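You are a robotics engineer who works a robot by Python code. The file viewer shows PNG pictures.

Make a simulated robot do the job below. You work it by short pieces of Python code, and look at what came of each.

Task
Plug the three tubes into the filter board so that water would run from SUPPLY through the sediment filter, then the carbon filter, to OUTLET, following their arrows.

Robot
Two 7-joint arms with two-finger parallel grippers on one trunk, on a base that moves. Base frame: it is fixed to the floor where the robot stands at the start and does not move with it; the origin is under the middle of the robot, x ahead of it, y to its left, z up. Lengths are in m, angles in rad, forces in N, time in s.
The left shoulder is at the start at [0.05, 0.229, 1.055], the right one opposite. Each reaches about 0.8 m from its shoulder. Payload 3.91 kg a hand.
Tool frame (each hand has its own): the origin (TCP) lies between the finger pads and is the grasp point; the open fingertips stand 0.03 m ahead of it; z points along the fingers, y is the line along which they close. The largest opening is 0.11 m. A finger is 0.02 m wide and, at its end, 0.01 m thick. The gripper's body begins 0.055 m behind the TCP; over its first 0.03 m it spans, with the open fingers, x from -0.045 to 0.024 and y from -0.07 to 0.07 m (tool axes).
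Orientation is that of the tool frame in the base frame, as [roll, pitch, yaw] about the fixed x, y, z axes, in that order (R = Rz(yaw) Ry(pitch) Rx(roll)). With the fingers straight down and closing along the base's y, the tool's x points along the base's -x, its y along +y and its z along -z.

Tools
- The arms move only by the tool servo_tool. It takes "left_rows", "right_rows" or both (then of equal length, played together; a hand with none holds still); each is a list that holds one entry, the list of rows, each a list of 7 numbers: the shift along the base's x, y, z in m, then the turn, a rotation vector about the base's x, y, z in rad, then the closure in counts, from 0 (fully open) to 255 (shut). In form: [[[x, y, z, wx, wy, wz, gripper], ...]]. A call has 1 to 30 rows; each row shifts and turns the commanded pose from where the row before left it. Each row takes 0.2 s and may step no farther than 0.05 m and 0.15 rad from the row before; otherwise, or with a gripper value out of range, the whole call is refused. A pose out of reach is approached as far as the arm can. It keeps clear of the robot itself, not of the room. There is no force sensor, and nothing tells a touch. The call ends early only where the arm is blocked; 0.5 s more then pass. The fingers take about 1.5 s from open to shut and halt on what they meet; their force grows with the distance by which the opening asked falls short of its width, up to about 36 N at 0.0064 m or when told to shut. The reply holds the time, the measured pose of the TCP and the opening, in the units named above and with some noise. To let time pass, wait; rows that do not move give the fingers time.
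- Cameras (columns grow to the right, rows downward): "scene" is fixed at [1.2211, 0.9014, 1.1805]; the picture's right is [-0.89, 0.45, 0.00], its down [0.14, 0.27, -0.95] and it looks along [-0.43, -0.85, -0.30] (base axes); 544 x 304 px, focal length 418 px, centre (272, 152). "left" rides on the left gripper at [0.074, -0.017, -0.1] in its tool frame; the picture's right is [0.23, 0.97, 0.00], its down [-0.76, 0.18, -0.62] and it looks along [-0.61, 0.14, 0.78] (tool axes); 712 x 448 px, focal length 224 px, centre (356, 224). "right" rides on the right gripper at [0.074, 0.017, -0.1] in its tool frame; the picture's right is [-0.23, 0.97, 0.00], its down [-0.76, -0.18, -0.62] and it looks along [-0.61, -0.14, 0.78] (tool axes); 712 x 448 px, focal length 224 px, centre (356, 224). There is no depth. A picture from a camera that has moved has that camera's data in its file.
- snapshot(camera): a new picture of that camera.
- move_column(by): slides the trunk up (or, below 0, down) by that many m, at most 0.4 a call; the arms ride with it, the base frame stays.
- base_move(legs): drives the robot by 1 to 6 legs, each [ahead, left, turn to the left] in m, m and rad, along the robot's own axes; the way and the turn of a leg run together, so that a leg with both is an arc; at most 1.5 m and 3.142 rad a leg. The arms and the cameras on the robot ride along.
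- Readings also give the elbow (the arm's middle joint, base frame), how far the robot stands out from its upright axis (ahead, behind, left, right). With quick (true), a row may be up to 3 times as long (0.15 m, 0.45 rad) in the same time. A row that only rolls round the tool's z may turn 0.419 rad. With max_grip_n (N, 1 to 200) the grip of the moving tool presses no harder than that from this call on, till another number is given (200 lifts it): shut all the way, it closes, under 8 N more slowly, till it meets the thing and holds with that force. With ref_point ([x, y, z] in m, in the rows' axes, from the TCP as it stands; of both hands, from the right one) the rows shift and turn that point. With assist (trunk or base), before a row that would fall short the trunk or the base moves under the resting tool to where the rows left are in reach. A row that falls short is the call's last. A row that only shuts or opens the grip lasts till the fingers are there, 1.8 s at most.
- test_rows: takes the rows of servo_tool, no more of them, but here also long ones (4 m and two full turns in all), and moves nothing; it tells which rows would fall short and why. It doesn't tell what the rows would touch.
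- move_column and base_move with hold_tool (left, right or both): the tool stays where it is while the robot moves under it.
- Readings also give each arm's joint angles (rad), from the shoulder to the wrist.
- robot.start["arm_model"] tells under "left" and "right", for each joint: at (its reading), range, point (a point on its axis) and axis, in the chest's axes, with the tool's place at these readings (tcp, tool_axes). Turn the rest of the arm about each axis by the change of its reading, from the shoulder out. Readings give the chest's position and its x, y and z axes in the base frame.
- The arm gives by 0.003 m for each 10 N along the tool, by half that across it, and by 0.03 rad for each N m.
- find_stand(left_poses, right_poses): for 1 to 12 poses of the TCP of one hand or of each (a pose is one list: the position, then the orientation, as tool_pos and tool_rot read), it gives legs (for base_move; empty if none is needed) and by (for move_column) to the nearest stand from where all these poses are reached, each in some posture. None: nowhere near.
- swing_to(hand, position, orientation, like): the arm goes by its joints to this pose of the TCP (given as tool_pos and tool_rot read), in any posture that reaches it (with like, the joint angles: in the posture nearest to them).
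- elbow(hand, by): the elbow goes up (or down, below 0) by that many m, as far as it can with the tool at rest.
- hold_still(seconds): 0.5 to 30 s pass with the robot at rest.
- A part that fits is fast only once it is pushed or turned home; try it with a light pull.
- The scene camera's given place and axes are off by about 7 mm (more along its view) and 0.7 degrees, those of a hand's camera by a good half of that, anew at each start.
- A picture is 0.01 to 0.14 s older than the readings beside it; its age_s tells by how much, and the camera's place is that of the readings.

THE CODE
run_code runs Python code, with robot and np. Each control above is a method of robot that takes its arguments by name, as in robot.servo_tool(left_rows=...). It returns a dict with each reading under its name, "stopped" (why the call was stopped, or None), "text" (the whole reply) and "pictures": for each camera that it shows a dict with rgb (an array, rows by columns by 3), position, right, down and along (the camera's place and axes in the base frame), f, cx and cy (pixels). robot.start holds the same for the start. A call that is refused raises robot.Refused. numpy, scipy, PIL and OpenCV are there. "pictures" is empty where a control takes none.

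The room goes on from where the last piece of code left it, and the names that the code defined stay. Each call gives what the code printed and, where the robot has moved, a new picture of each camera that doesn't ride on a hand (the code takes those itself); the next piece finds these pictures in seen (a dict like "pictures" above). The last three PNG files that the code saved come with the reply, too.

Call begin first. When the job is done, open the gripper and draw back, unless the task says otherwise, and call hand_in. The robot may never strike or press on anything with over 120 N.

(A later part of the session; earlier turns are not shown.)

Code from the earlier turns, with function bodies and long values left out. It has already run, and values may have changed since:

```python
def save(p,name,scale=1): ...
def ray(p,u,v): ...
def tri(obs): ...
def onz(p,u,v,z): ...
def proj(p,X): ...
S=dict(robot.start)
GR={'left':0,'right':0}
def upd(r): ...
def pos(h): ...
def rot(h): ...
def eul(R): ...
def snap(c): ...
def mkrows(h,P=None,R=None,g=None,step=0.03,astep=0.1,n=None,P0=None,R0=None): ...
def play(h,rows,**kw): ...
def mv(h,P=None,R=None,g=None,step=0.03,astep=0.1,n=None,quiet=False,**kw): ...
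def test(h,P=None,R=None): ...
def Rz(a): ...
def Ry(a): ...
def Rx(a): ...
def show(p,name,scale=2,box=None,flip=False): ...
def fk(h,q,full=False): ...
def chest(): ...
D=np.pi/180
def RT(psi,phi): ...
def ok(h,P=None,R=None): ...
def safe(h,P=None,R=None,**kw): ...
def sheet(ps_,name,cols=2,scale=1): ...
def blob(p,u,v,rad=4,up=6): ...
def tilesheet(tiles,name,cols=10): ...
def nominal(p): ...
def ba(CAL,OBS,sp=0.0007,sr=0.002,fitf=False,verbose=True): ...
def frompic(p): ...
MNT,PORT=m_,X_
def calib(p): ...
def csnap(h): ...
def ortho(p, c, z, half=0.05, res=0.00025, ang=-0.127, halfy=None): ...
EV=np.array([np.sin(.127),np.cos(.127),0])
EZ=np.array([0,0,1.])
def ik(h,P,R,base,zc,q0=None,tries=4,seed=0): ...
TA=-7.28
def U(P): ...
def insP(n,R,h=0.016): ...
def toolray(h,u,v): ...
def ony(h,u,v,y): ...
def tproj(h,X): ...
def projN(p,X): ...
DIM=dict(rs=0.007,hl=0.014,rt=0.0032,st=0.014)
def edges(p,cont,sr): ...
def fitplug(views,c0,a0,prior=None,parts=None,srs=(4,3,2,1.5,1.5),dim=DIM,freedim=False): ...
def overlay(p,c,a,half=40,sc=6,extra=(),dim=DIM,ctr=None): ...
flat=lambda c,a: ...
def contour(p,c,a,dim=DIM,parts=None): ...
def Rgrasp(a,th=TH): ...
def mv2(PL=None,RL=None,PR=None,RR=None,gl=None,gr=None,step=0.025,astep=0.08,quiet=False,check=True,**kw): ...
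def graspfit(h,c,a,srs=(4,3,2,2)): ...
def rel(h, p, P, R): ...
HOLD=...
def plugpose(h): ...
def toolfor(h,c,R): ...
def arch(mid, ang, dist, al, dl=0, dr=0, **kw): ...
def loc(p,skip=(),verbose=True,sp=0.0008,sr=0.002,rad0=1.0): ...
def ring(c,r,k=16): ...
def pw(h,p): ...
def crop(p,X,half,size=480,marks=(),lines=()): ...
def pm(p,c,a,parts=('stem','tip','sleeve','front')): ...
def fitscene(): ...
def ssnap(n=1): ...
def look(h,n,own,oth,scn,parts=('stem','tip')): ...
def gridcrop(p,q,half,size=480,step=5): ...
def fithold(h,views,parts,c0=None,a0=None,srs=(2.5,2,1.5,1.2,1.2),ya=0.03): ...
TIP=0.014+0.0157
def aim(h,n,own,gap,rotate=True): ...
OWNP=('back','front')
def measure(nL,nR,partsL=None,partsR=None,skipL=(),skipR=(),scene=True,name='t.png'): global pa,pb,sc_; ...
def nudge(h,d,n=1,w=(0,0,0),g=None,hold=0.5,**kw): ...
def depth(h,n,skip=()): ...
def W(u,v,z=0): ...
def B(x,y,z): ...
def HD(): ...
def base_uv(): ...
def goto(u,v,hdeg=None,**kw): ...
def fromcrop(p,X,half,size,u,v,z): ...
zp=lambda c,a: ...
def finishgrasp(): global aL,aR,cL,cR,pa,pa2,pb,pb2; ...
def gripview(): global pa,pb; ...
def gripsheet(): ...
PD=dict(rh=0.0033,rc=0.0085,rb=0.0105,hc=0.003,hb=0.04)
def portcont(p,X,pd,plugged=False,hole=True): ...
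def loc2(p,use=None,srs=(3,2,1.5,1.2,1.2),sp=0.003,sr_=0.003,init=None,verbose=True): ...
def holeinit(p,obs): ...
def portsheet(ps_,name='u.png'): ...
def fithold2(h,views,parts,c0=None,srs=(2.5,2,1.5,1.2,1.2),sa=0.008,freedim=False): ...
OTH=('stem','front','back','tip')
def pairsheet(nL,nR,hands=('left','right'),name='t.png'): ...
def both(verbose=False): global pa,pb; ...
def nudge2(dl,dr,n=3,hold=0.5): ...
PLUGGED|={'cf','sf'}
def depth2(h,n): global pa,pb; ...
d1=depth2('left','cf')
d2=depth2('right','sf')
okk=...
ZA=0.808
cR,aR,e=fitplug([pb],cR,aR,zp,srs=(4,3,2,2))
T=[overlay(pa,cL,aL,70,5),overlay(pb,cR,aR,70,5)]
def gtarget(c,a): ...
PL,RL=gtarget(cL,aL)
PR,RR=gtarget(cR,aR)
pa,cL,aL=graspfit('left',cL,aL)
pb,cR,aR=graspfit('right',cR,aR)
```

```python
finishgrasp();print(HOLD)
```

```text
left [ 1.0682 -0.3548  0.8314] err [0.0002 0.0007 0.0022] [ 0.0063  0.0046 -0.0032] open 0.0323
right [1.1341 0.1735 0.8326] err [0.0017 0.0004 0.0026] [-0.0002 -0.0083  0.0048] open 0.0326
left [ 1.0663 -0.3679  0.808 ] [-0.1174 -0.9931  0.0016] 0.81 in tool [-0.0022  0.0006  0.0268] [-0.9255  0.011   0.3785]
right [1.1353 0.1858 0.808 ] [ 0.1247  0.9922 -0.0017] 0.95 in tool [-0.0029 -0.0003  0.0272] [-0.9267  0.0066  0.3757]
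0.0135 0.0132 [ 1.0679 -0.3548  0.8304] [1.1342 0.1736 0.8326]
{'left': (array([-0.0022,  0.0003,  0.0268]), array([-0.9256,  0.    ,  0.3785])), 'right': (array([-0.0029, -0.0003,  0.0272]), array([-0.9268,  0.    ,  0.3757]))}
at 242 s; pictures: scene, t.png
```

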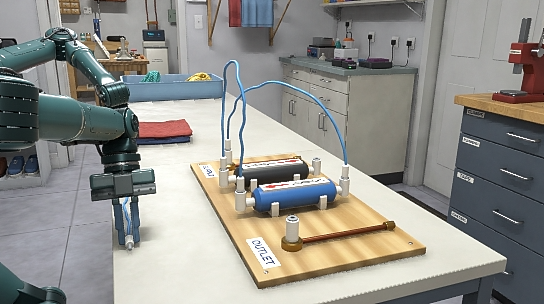

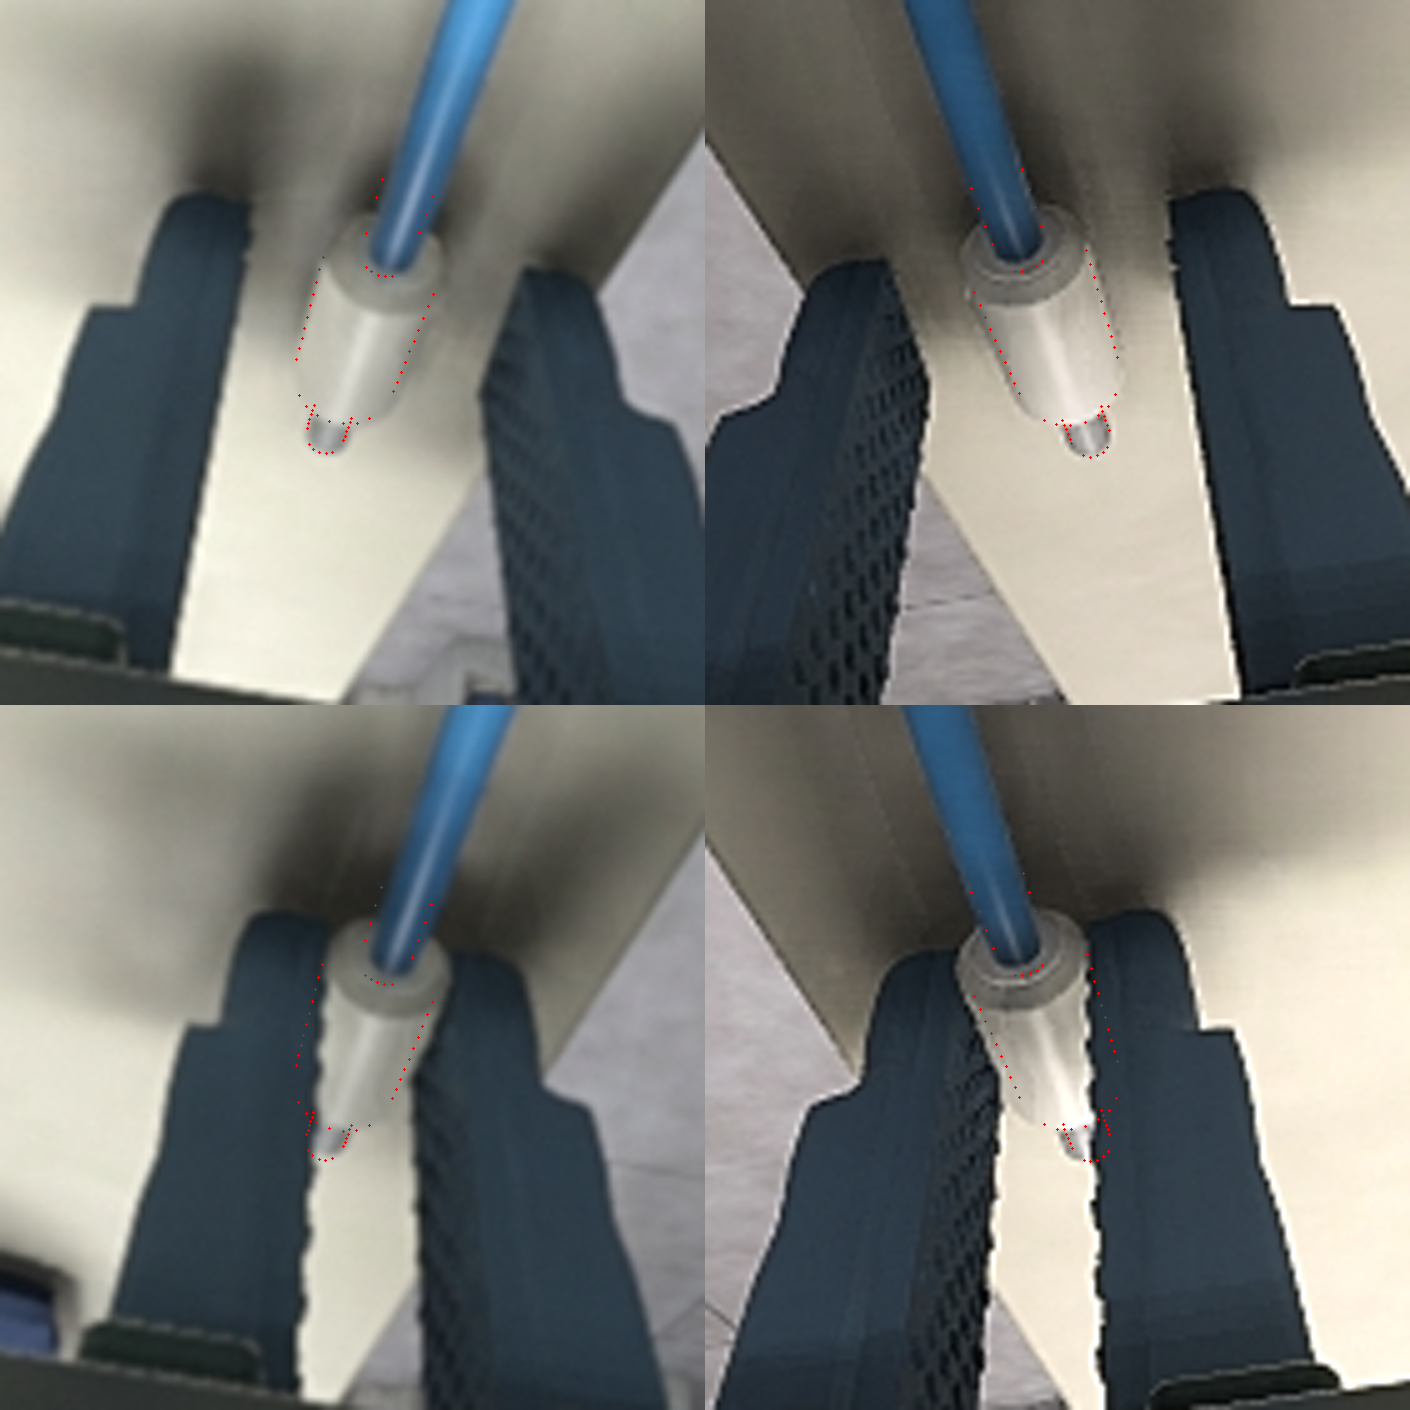

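```python
HOLD['left']=(np.array([-0.0012,0.0008,0.0252]),np.array([-0.927,0,0.375]));HOLD['right']=(np.array([-0.0012,-0.0006,0.0247]),np.array([-0.927,0,0.375]))
A0={h:HOLD[h][1].copy() for h in HOLD}
TL=[];TR=[]
(c1,_),(c2,_)=plugpose('left'),plugpose('right');mid=(c1+c2)/2;d0=np.linalg.norm(c1-c2);an=np.degrees(np.arctan2(*(c1-c2)[1::-1]));print(mid,U(mid),d0,an)
for args in [(mid+0.03*EZ,an,d0-0.004,0),(W(0.62,0.05,0.90),an,d0-0.025,25),(W(0.61,0.055,0.94),an,d0-0.085,52),(W(0.60,0.058,0.96),an,0.40,75),(W(0.59,0.058,0.97),-90+TA,0.32,90)]:
    if not arch(*args,step=0.015,quiet=True): break
    gripview()
gripsheet()
print(S['left_joint angles'],S['right_joint angles'],S['left_opening'],S['right_opening'],S['stands out'])
e=PORT['out']-PORT['cn'];anB=np.degrees(np.arctan2(e[1],e[0]));print(anB,np.linalg.norm(e))
for (u,v,hdg) in((-0.335,0.66,-33.3),(-0.335,0.58,-28),(-0.335,0.5,-22)):
    b=np.r_[W(u,v)[:2],(hdg+TA)*D]
    f=lambda h,P,R:(lambda r:(round(float(r[0]),2),r[1].round(2).tolist()))(ik(h,P,R,b,1.055,tries=1))
    for dl in(25,35,45):
        RL=RT(anB+180+dl,22);RR=RT(anB-dl,22)
        print(u,v,hdg,dl,f('left',insP('out',RL),RL),f('right',insP('cn',RR),RR))
```

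```text
[ 1.1016 -0.0909  0.8089] [0.6367 0.0494] 0.5536525295887068 -97.12725463562451
[1.731, 1.196, -1.77, 1.772, -0.368, 1.011, -1.4] [1.513, 1.152, -1.497, 1.747, -0.482, 1.047, -1.304] 0.0135 0.0131 [0.509, 0.295, 0.574, 0.567]
49.503502921060246 0.3474231590340915
-0.335 0.66 -33.3 25 (0.58, [1.39, 0.58, -1.48, 0.62, -0.45, 1.08, -1.51]) (0.75, [1.35, 0.53, -1.39, 0.79, -0.6, 0.91, -1.37])
-0.335 0.66 -33.3 35 (0.92, [1.38, 0.73, -1.5, 0.95, -0.51, 0.75, -1.34]) (1.02, [1.35, 0.64, -1.44, 1.06, -0.71, 0.61, -1.15])
-0.335 0.66 -33.3 45 (0.98, [1.41, 0.81, -1.58, 1.18, -0.62, 0.45, -1.12]) (0.99, [1.41, 0.71, -1.58, 1.25, -0.91, 0.33, -0.8])
-0.335 0.58 -28 25 (0.59, [1.39, 0.6, -1.48, 0.62, -0.44, 1.19, -1.55]) (1.12, [1.33, 0.78, -1.45, 1.31, -0.73, 0.58, -1.12])
-0.335 0.58 -28 35 (0.93, [1.37, 0.76, -1.49, 0.96, -0.49, 0.86, -1.4]) (0.97, [1.41, 0.83, -1.59, 1.47, -0.95, 0.31, -0.78])
-0.335 0.58 -28 45 (1.03, [1.38, 0.86, -1.54, 1.2, -0.57, 0.56, -1.22]) (0.44, [1.76, 0.77, -2.12, 1.61, -0.34, -0.07, -1.07])
-0.335 0.5 -22 25 (0.41, [1.41, 0.53, -1.49, 0.45, -0.42, 1.37, -1.63]) (0.86, [1.4, 0.93, -1.6, 1.65, -0.99, 0.3, -0.76])
-0.335 0.5 -22 35 (0.84, [1.37, 0.73, -1.48, 0.88, -0.46, 1.01, -1.48]) (0.44, [1.78, 0.87, -2.13, 1.78, -0.25, -0.09, -1.23])
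-0.335 0.5 -22 45 (1.06, [1.37, 0.85, -1.5, 1.14, -0.52, 0.71, -1.32]) (0.64, [1.54, 0.91, -1.8, 1.87, 0.33, -0.39, -1.88])
at 251 s; pictures: scene, u.png
```

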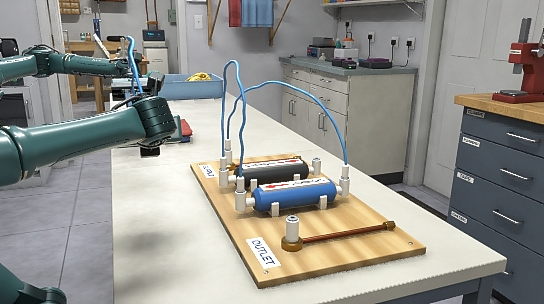

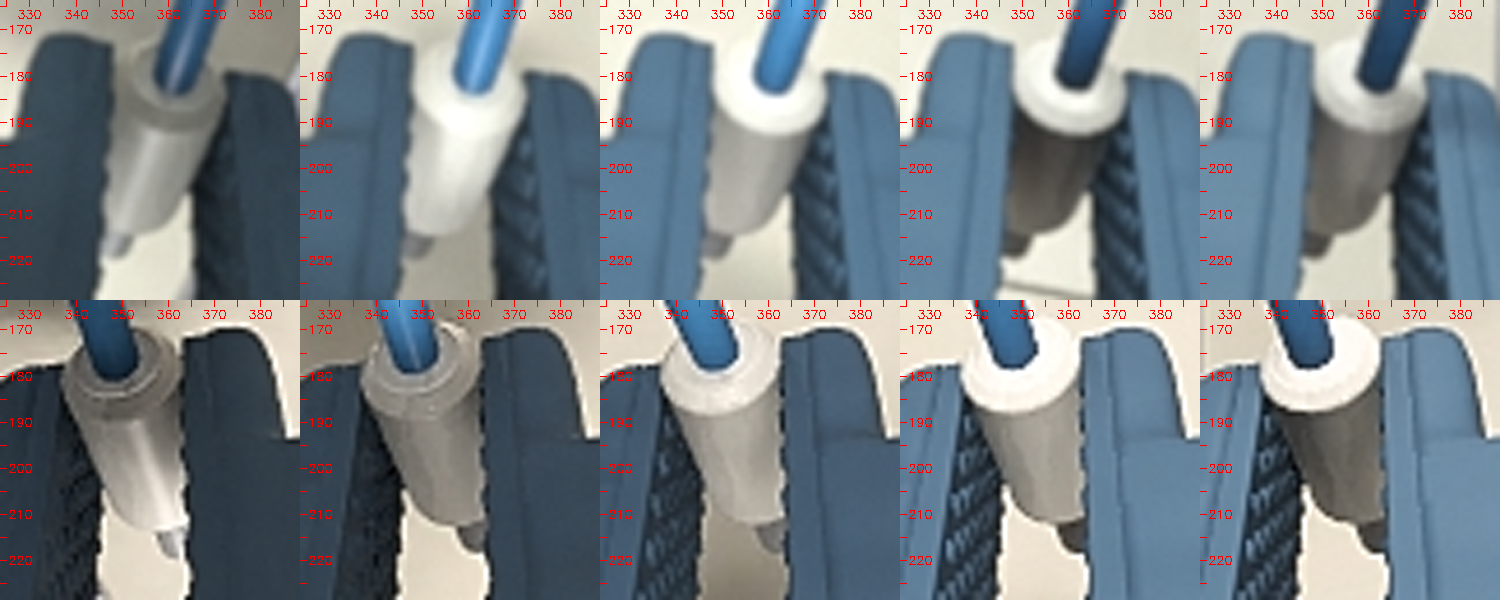

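```python
TL=[];TR=[]
gripview()
goto(1.045,0.35);gripview()
print(S['left_opening'],S['right_opening'],np.linalg.norm(pos('left')-pos('right')))
gripsheet()
```

```text
base (array([1.0439, 0.3507]), np.float64(179.51111321632544)) None [0.509, 0.295, 0.574, 0.567]
0.0135 0.0131 0.3662220501280609
at 254 s; pictures: scene, u.png
```

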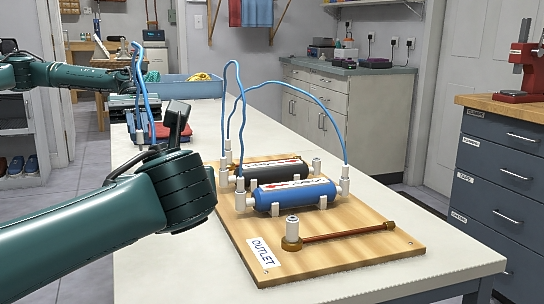

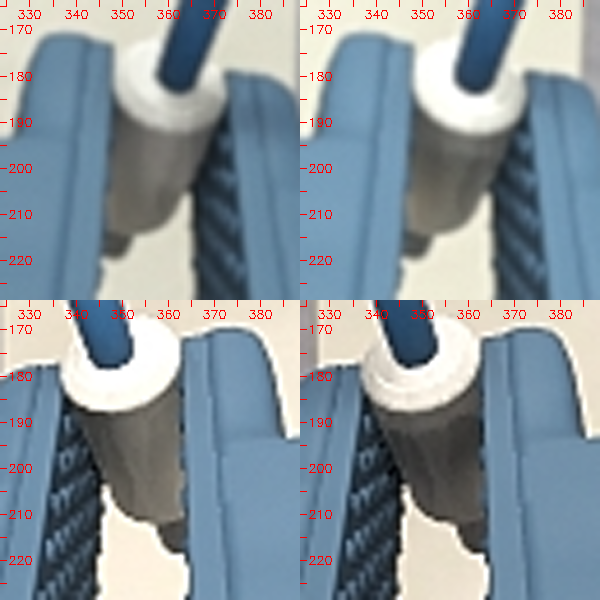

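```python
TL=[];TR=[]
goto(1.04,1.25);gripview()
goto(0.1,1.3);gripview()
goto(0.1,1.3,-33.3);gripview()
print(S['left_opening'],S['right_opening'],np.linalg.norm(pos('left')-pos('right')))
gripsheet()
```

```text
base (array([1.0266, 1.2481]), np.float64(180.94350770415252)) None [0.509, 0.295, 0.574, 0.567]
base (array([0.0966, 1.302 ]), np.float64(180.88621192463944)) None [0.509, 0.295, 0.574, 0.567]
base (array([0.097 , 1.2971]), np.float64(-31.681130068895982)) None [0.509, 0.295, 0.574, 0.567]
0.0135 0.0131 0.36720012254899903
at 274 s; pictures: scene, u.png
```

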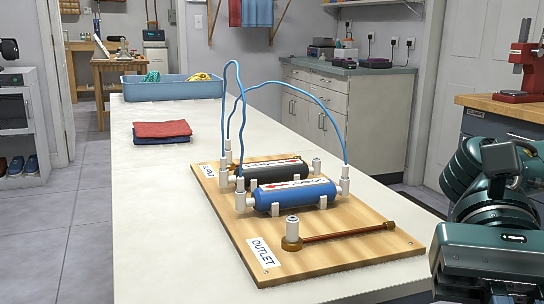

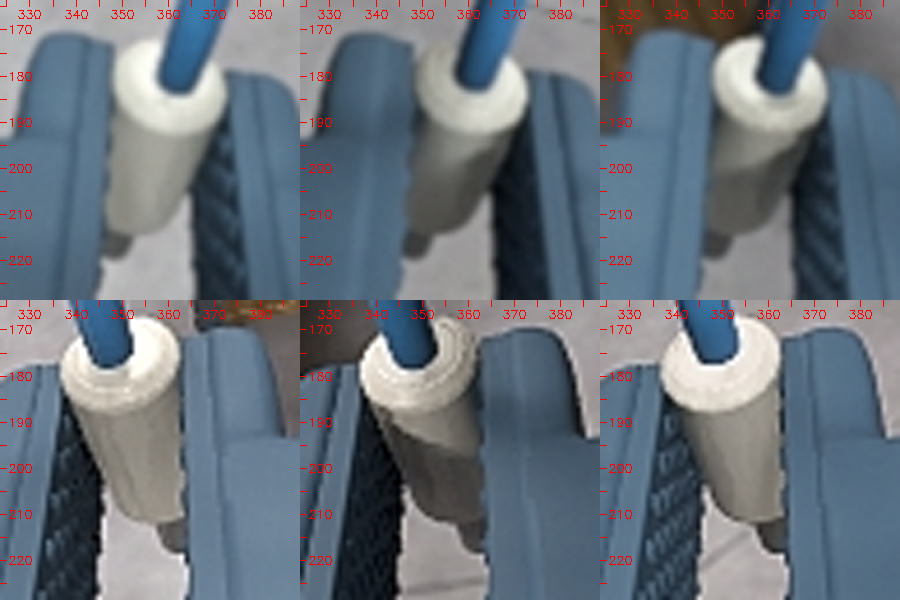

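```python
TL=[];TR=[]
goto(-0.345,1.05,-33.3);gripview()
goto(-0.34,0.67,-33.3);gripview()
print(S['left_opening'],S['right_opening'],[U(plugpose(h)[0]) for h in('left','right')],plugpose('left')[0][2],[U(S[h+'_elbow']) for h in('left','right')])
gripsheet();sheet([pa,pb],'l.png')
```

```text
base (array([-0.3407,  1.0499]), np.float64(-33.113524556723036)) None [0.509, 0.295, 0.574, 0.567]
base (array([-0.3427,  0.667 ]), np.float64(-32.8843414386707)) None [0.509, 0.295, 0.574, 0.567]
0.0135 0.0131 [array([0.1211, 0.5641]), array([-0.0478,  0.2917])] 0.970970589459082 [array([0.0859, 0.9975]), array([-0.456 ,  0.1399])]
at 283 s; pictures: scene, u.png, l.png
```

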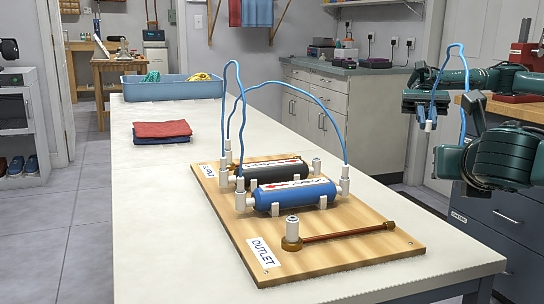

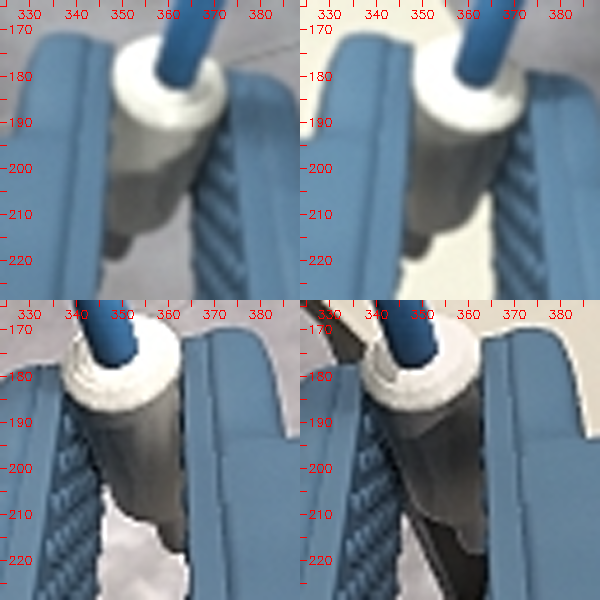

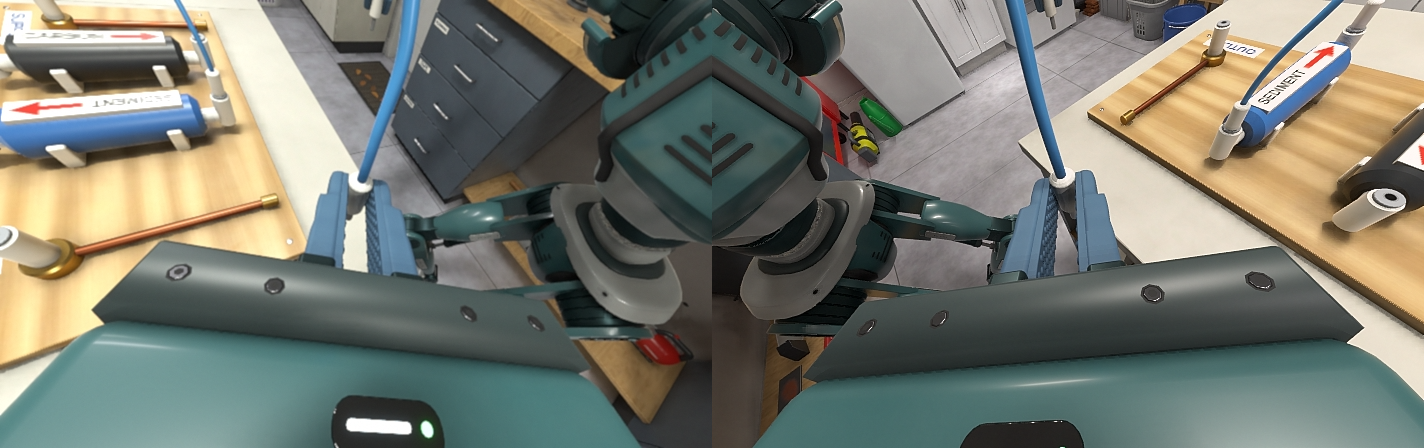

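```python
TL=[];TR=[]
midB=(PORT['out']+PORT['cn'])/2;fw=np.array([np.cos((anB-90)*D),np.sin((anB-90)*D),0])
for args in [(midB-0.17*fw+0.095*EZ,anB,0.335,90,12,-12),(midB-0.08*fw+0.09*EZ,anB,0.347,90,25,-25),(midB+0.08*EZ,anB,0.3474,90,35,-35)]:
    if not arch(*args,step=0.015,astep=0.05,quiet=True): break
    gripview()
gripsheet()
print(S['left_joint angles'],S['right_joint angles'],S['left_opening'],S['right_opening'])
sheet([pa,pb],'l.png');show(ssnap(),'s.png',4,(150,0,500,260))
```

```text
[1.583, 0.695, -1.688, 0.906, -0.389, 0.796, -1.29] [1.51, 0.649, -1.525, 1.049, -0.686, 0.649, -1.045] 0.0135 0.0131
at 291 s; pictures: scene, u.png, l.png, s.png
```

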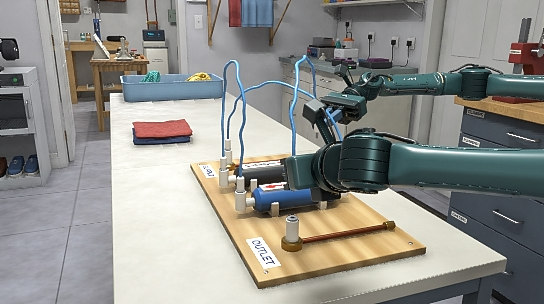

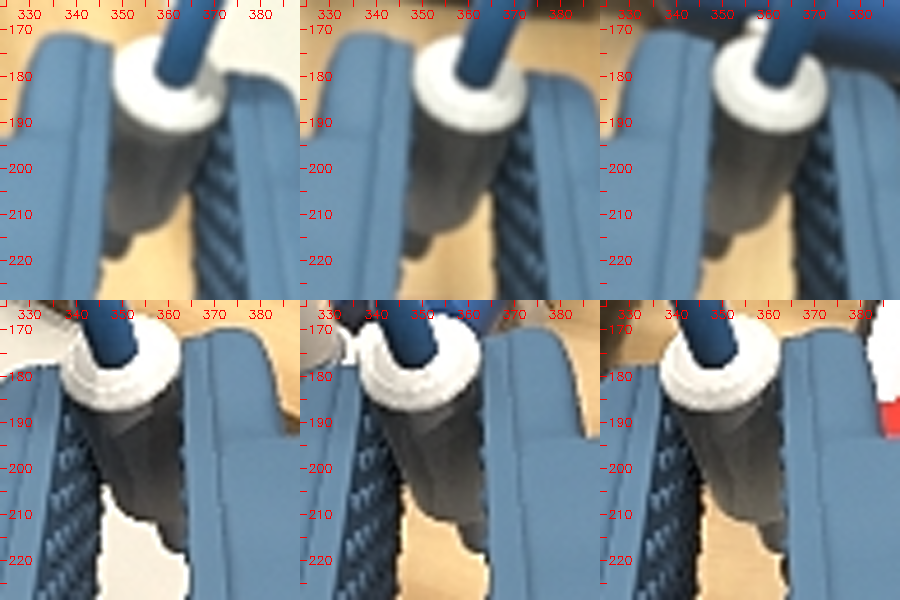

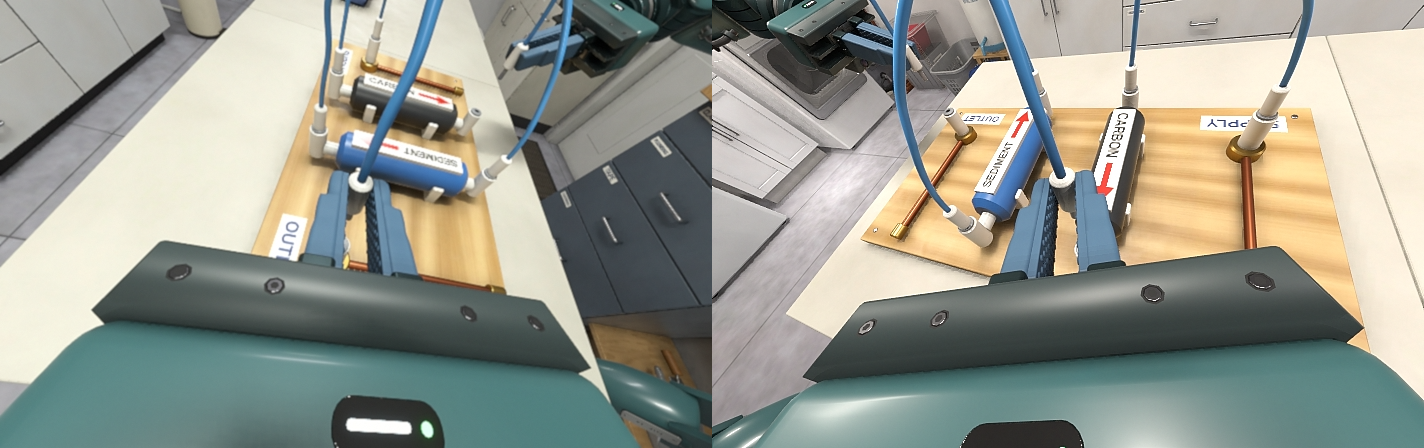

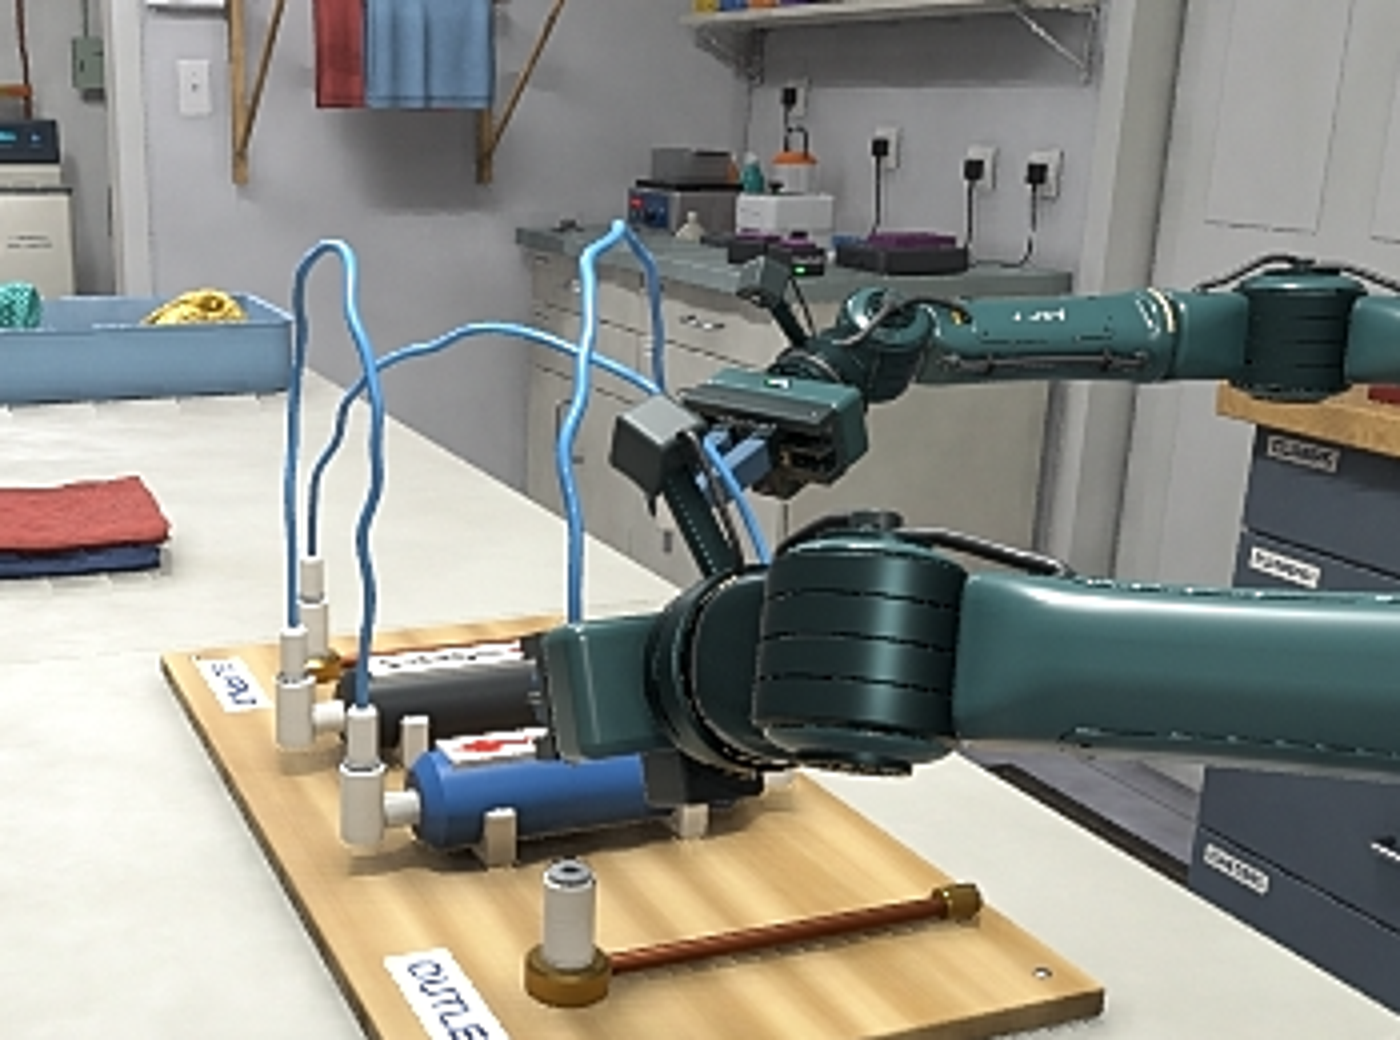

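```python
HOLD['right']=(np.array([-0.0003,-0.0006,0.0258]),np.array([-0.927,0,0.375]))
arch(midB+0.038*EZ,anB,0.3474,90,35,-35,step=0.01)
robot.hold_still(seconds=0.5)
pa=csnap('left');pb=csnap('right');sc_=ssnap()
loc2(pa,srs=(4,3,2,1.5,1.2,1.2));loc2(pb,srs=(4,3,2,1.5,1.2,1.2))
portsheet([pa,pb])
def trisheet(nL,nR,name='t.png'):
    T=[]
    for h,n,own,oth in(('left',nL,pa,pb),('right',nR,pb,pa)):
        c,a=pw(h,own);print(h,'tip-port',(c+TIP*a-PORT[n])*1000,'axis',a,'open',S[h+'_opening'])
        for p in(own,oth,sc_):
            z=(c-p['position'])@p['along'];T.append(crop(p,c+0.014*a,int(0.034*p['f']/z),480,marks=[pm(p,c,a,None),(ring(PORT[n],0.0033),(0,220,0)),(ring(PORT[n],PD['rc']),(0,220,0))]))
    tilesheet(T,name,3)
trisheet('out','cn')
```

```text
left [0.8837 0.3632 0.9231] err [-0.0021 -0.0029  0.0009] [-0.001  -0.002  -0.0005] open 0.0135
right [0.6358 0.0721 0.9217] err [ 0.0015 -0.0005  0.0001] [-0.0001  0.0012  0.0037] open 0.0131
loc2 left ['sup', 'cn', 'cf', 'sn', 'sf', 'out'] [ 0.2408  0.4502  0.8179  0.169   2.0627 -1.2914] rms 0.5
loc2 right ['sup', 'cn', 'cf', 'sn', 'sf', 'out'] [-0.0388  0.2113  0.8048 -1.2756  1.9541 -1.0212] rms 0.52
left tip-port [-1.7652 -2.6275  9.153 ] axis [-0.0041  0.0009 -1.    ] open 0.0135
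right tip-port [ 1.7237 -0.9173  8.5503] axis [ 0.0008 -0.0017 -1.    ] open 0.0131
at 293 s; pictures: scene, u.png, t.png
```

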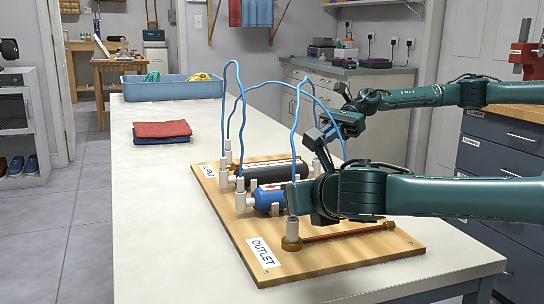

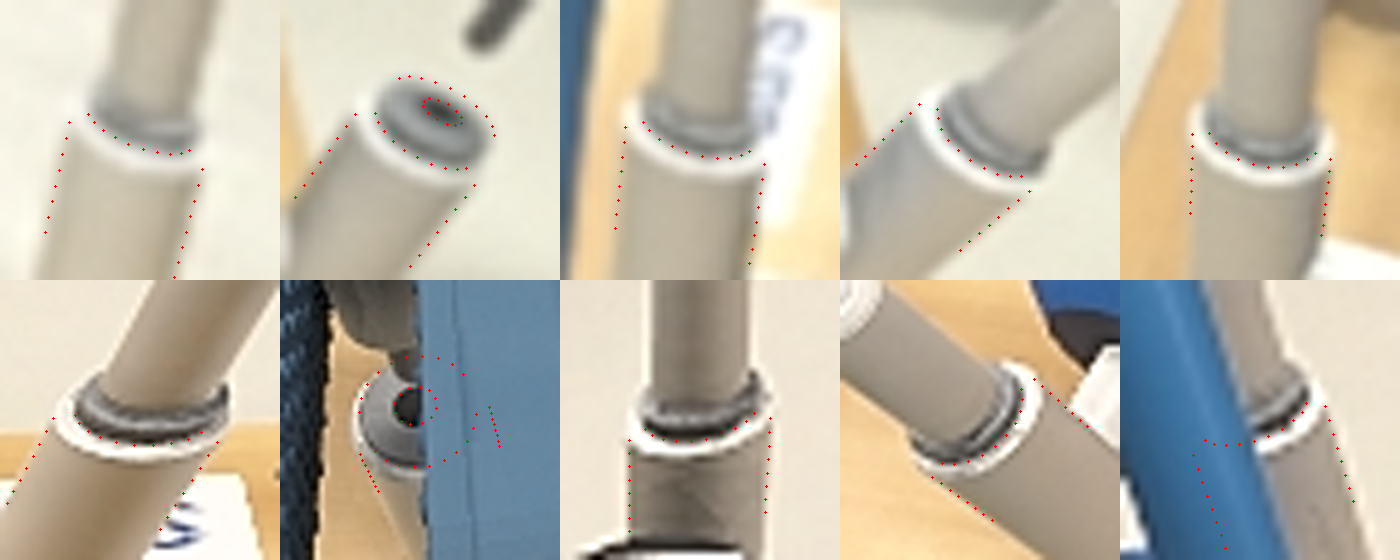

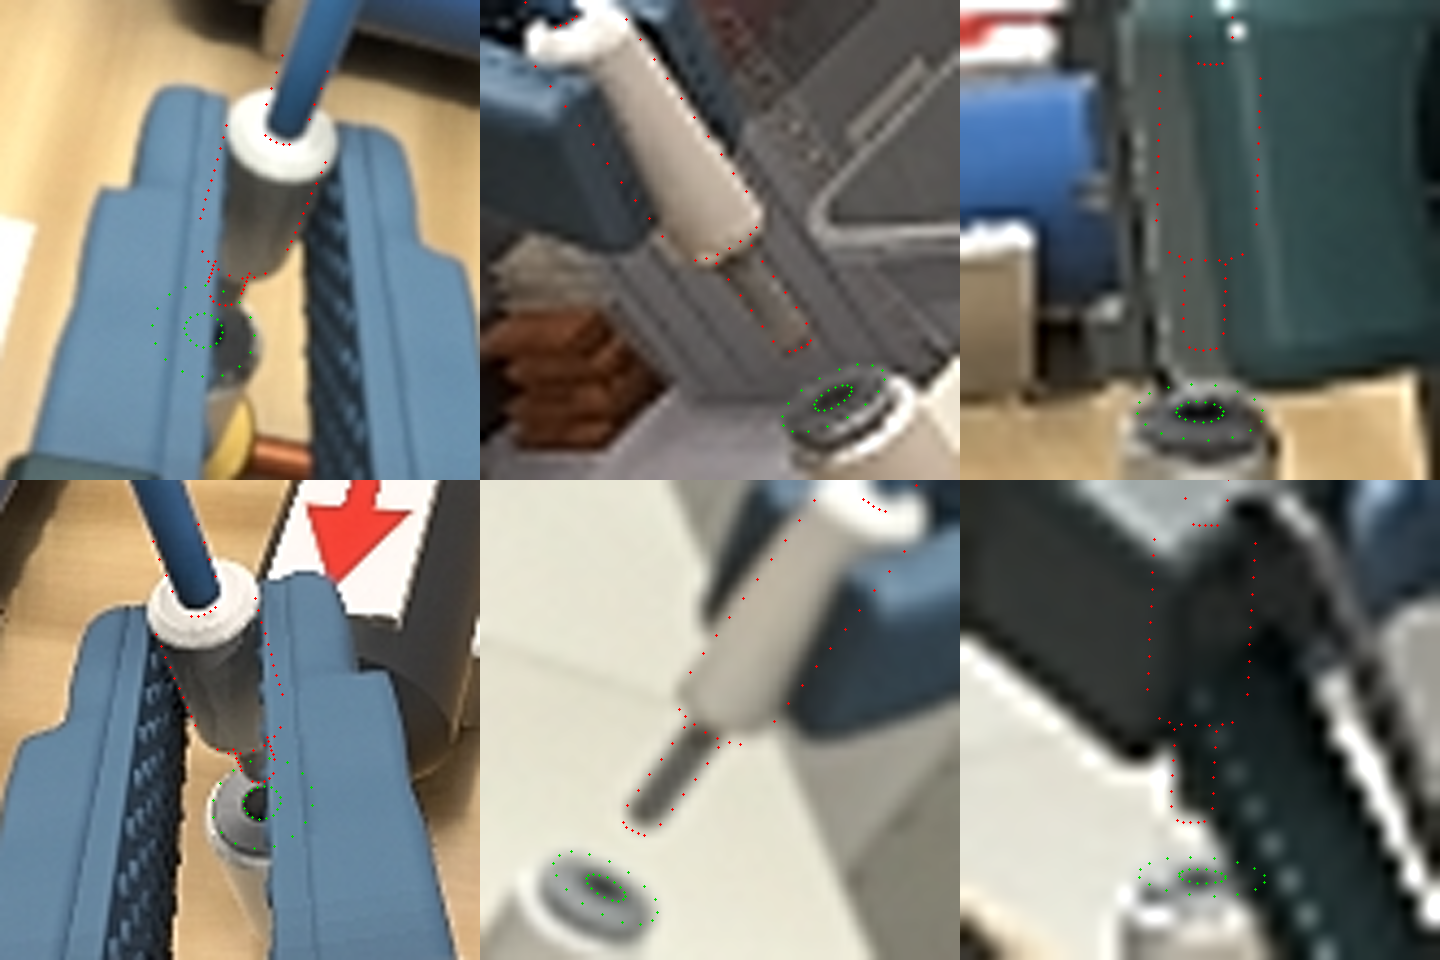

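```python
rL=fithold2('left',[pa,pb],[OWNP,OTH],sa=0.012,srs=(2,1.5,1.2,1.2));rR=fithold2('right',[pb,pa],[OWNP,OTH],sa=0.02,srs=(2,1.5,1.2,1.2))
HOLD['left']=rL[2:];HOLD['right']=rR[2:]
pairsheet('out','cn',name='u.png')
mv2(*aim('left','out',pa,0.004,False),*aim('right','cn',pb,0.004,False),step=0.003)
robot.hold_still(seconds=0.5)
both(True);pairsheet('out','cn')
```

```text
left c [0.8807 0.3401 0.9125] a [-0.0007  0.0075 -1.    ] e 0.57 tool [-0.0011  0.0012  0.0259] [-0.9296 -0.0027  0.3685]
right c [0.6587 0.0778 0.9129] a [-0.0183 -0.0143 -0.9997] e 0.57 tool [ 0.0005 -0.0002  0.0252] [-0.9349  0.0076  0.3548]
left tip-port [-2.1592 -3.0435  9.0182] axis [-0.0007  0.0075 -1.    ] open 0.0135
right tip-port [ 0.9871 -1.7567  9.5599] axis [-0.0183 -0.0143 -0.9997] open 0.0131
left [0.8871 0.3669 0.917 ] err [ 0.0012  0.0007 -0.0011] [-0. -0. -0.] open 0.0135
right [0.6344 0.0738 0.9157] err [-0.0004 -0.0001 -0.0004] [-0.0005 -0.0012 -0.001 ] open 0.0131
loc2 left ['cn', 'cf', 'sn', 'sf', 'out'] [-0.5309  0.2223  0.5597 -0.9897  2.105  -0.244 ] rms 0.5
loc2 right ['sup', 'cn', 'cf', 'sn', 'sf', 'out'] [-0.2375  0.3934  0.0587 -1.2064  0.5541 -1.5696] rms 0.53
left tip-port [ 0.5358 -0.1397  3.7663] axis [-0.0012  0.0068 -1.    ] open 0.0135
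right tip-port [-0.7809  0.517   3.5055] axis [-0.0186 -0.0137 -0.9997] open 0.0131
at 295 s; pictures: scene, u.png, t.png
```

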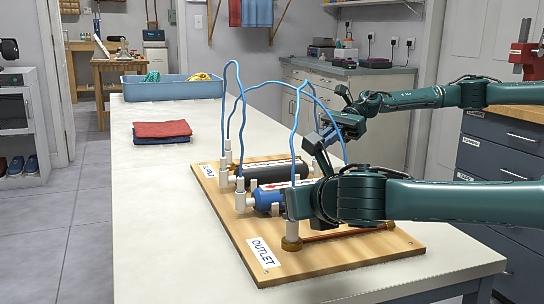

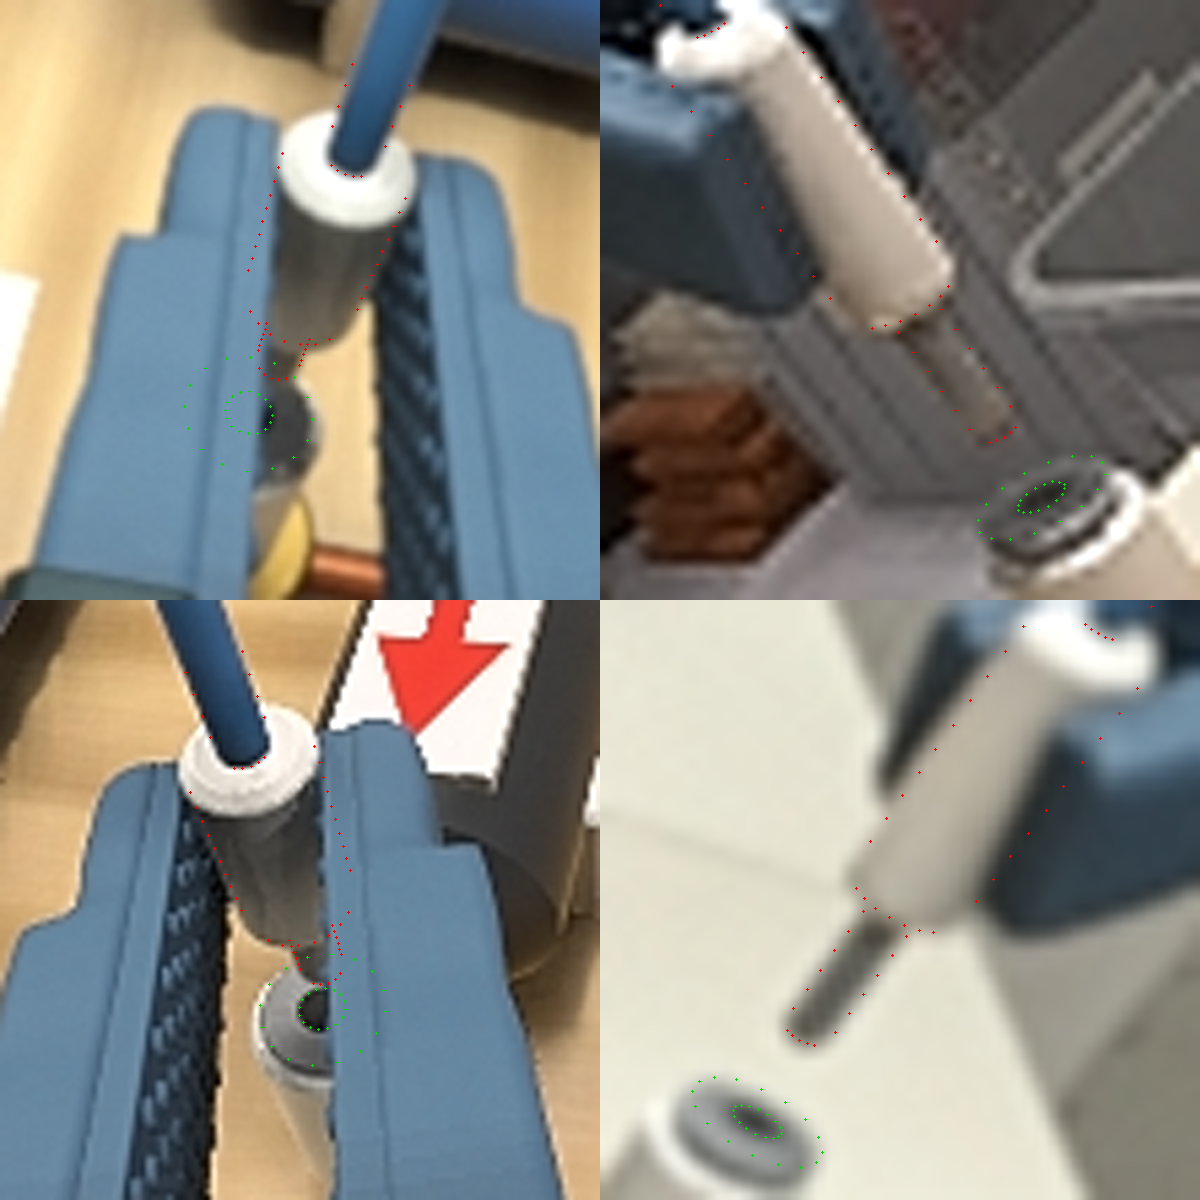

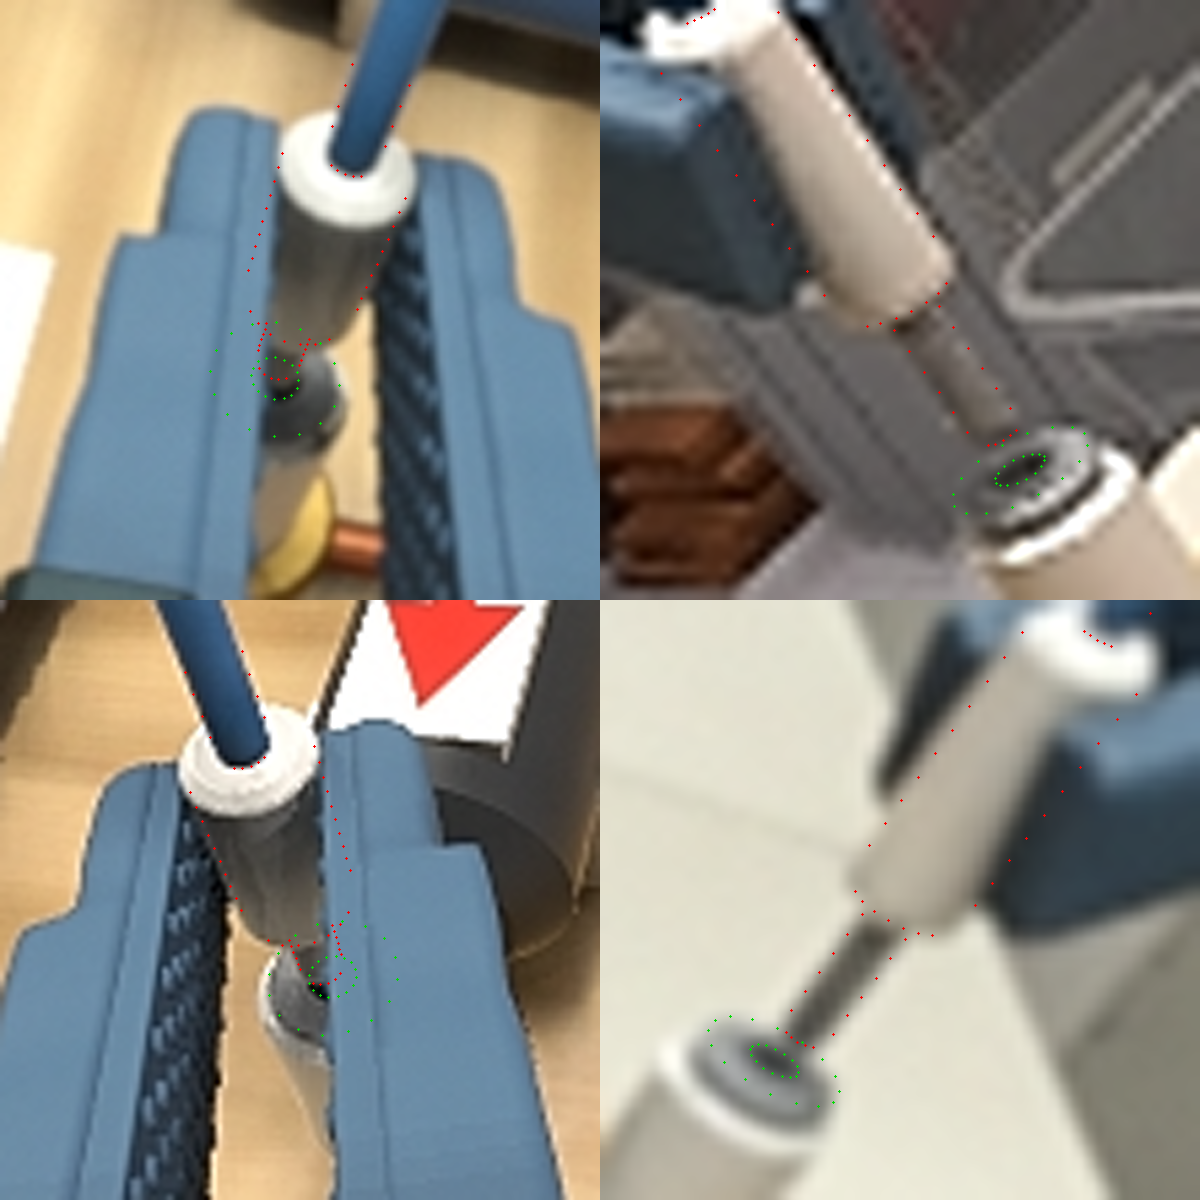

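```python
mv2(*aim('left','out',pa,0.002,False),*aim('right','cn',pb,0.002,False),step=0.003,quiet=True)
nudge2([0,0,-0.0055],[0,0,-0.0055],4)
PLUGGED|={'out','cn'}
both(True);pairsheet('out','cn')
```

```text
loc2 left ['cn', 'cf', 'sn', 'sf', 'out'] [ 0.239  -0.2935  0.2333  1.0831  2.1542 -1.6552] rms 0.42
loc2 right ['sup', 'cn', 'cf', 'sn', 'sf', 'out'] [ 0.9776 -0.1576  0.6013 -1.8072 -1.4118  0.5381] rms 0.59
left tip-port [-0.318  -0.268  -1.6146] axis [ 0.0005  0.0036 -1.    ] open 0.0135
right tip-port [-0.1387 -0.5108 -2.0229] axis [-0.0172 -0.0144 -0.9997] open 0.0131
at 297 s; pictures: scene, t.png
```

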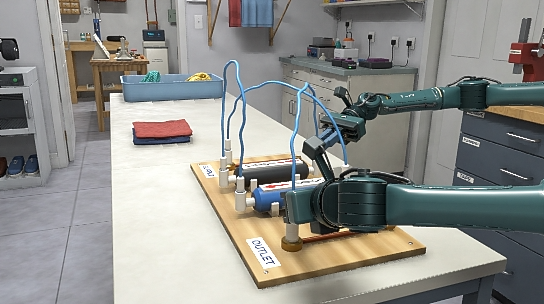

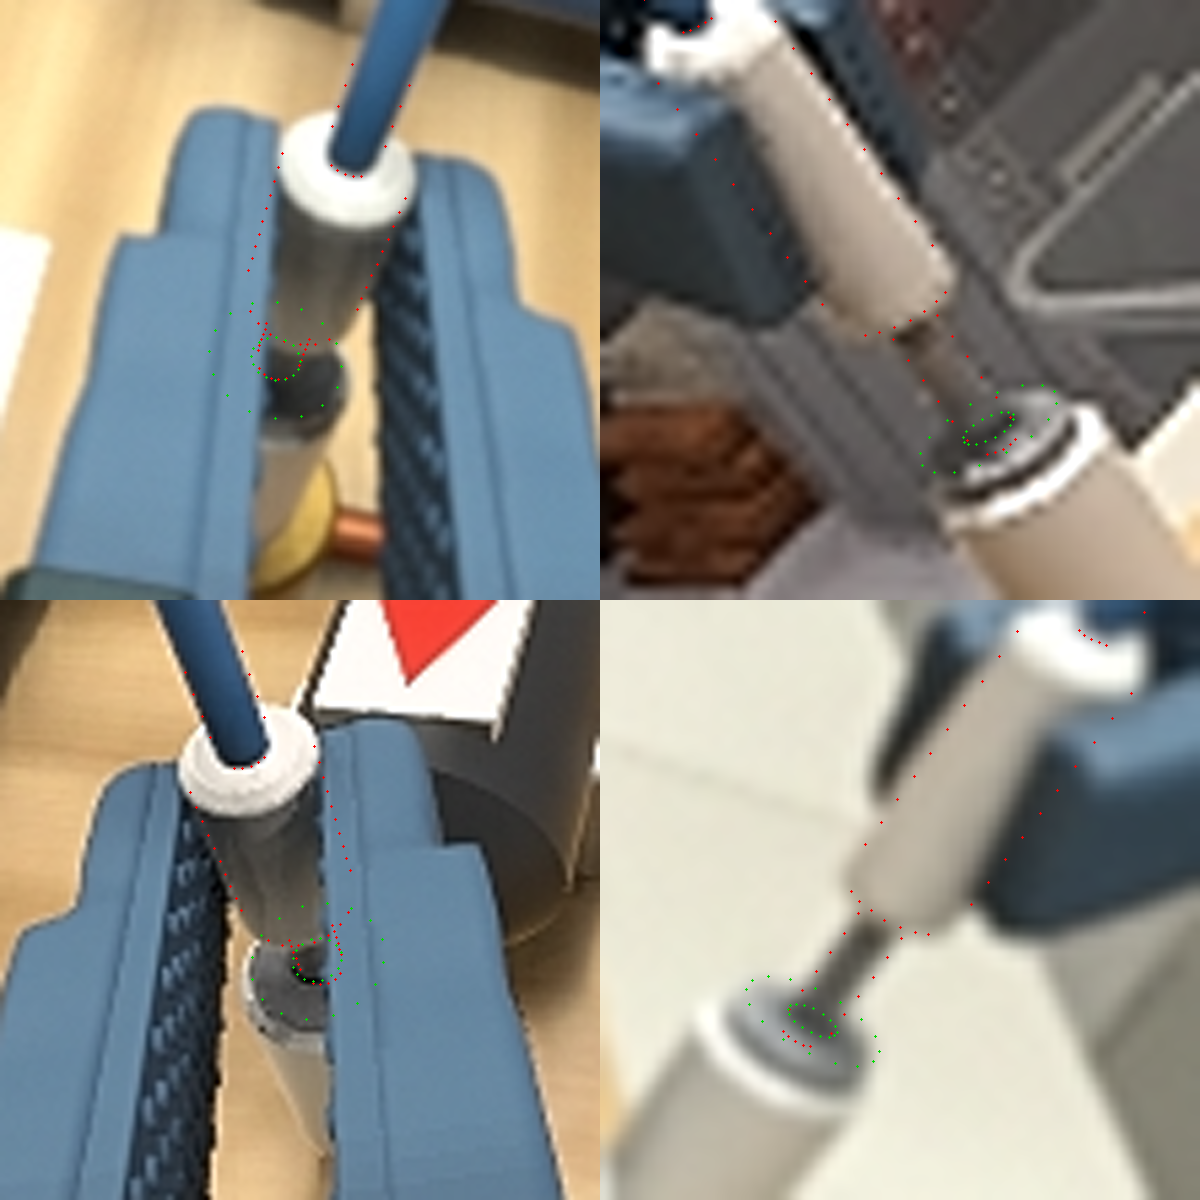

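```python
nudge2([0,0,-0.003],[0,0,-0.003],3)
both(True);pairsheet('out','cn')
```

```text
loc2 left ['cn', 'cf', 'sn', 'sf', 'out'] [ 0.0646 -1.0489 -0.0181 -0.1487  0.9692 -1.8022] rms 0.47
loc2 right ['sup', 'cn', 'cf', 'sn', 'sf', 'out'] [-0.2264 -0.1637  0.3302 -1.4754  1.3684  0.0909] rms 0.55
left tip-port [-0.2297 -0.7553 -4.48  ] axis [ 0.0036 -0.0001 -1.    ] open 0.0135
right tip-port [-0.4064 -0.5402 -4.9204] axis [-0.0143 -0.0138 -0.9998] open 0.0131
at 298 s; pictures: scene, t.png
```

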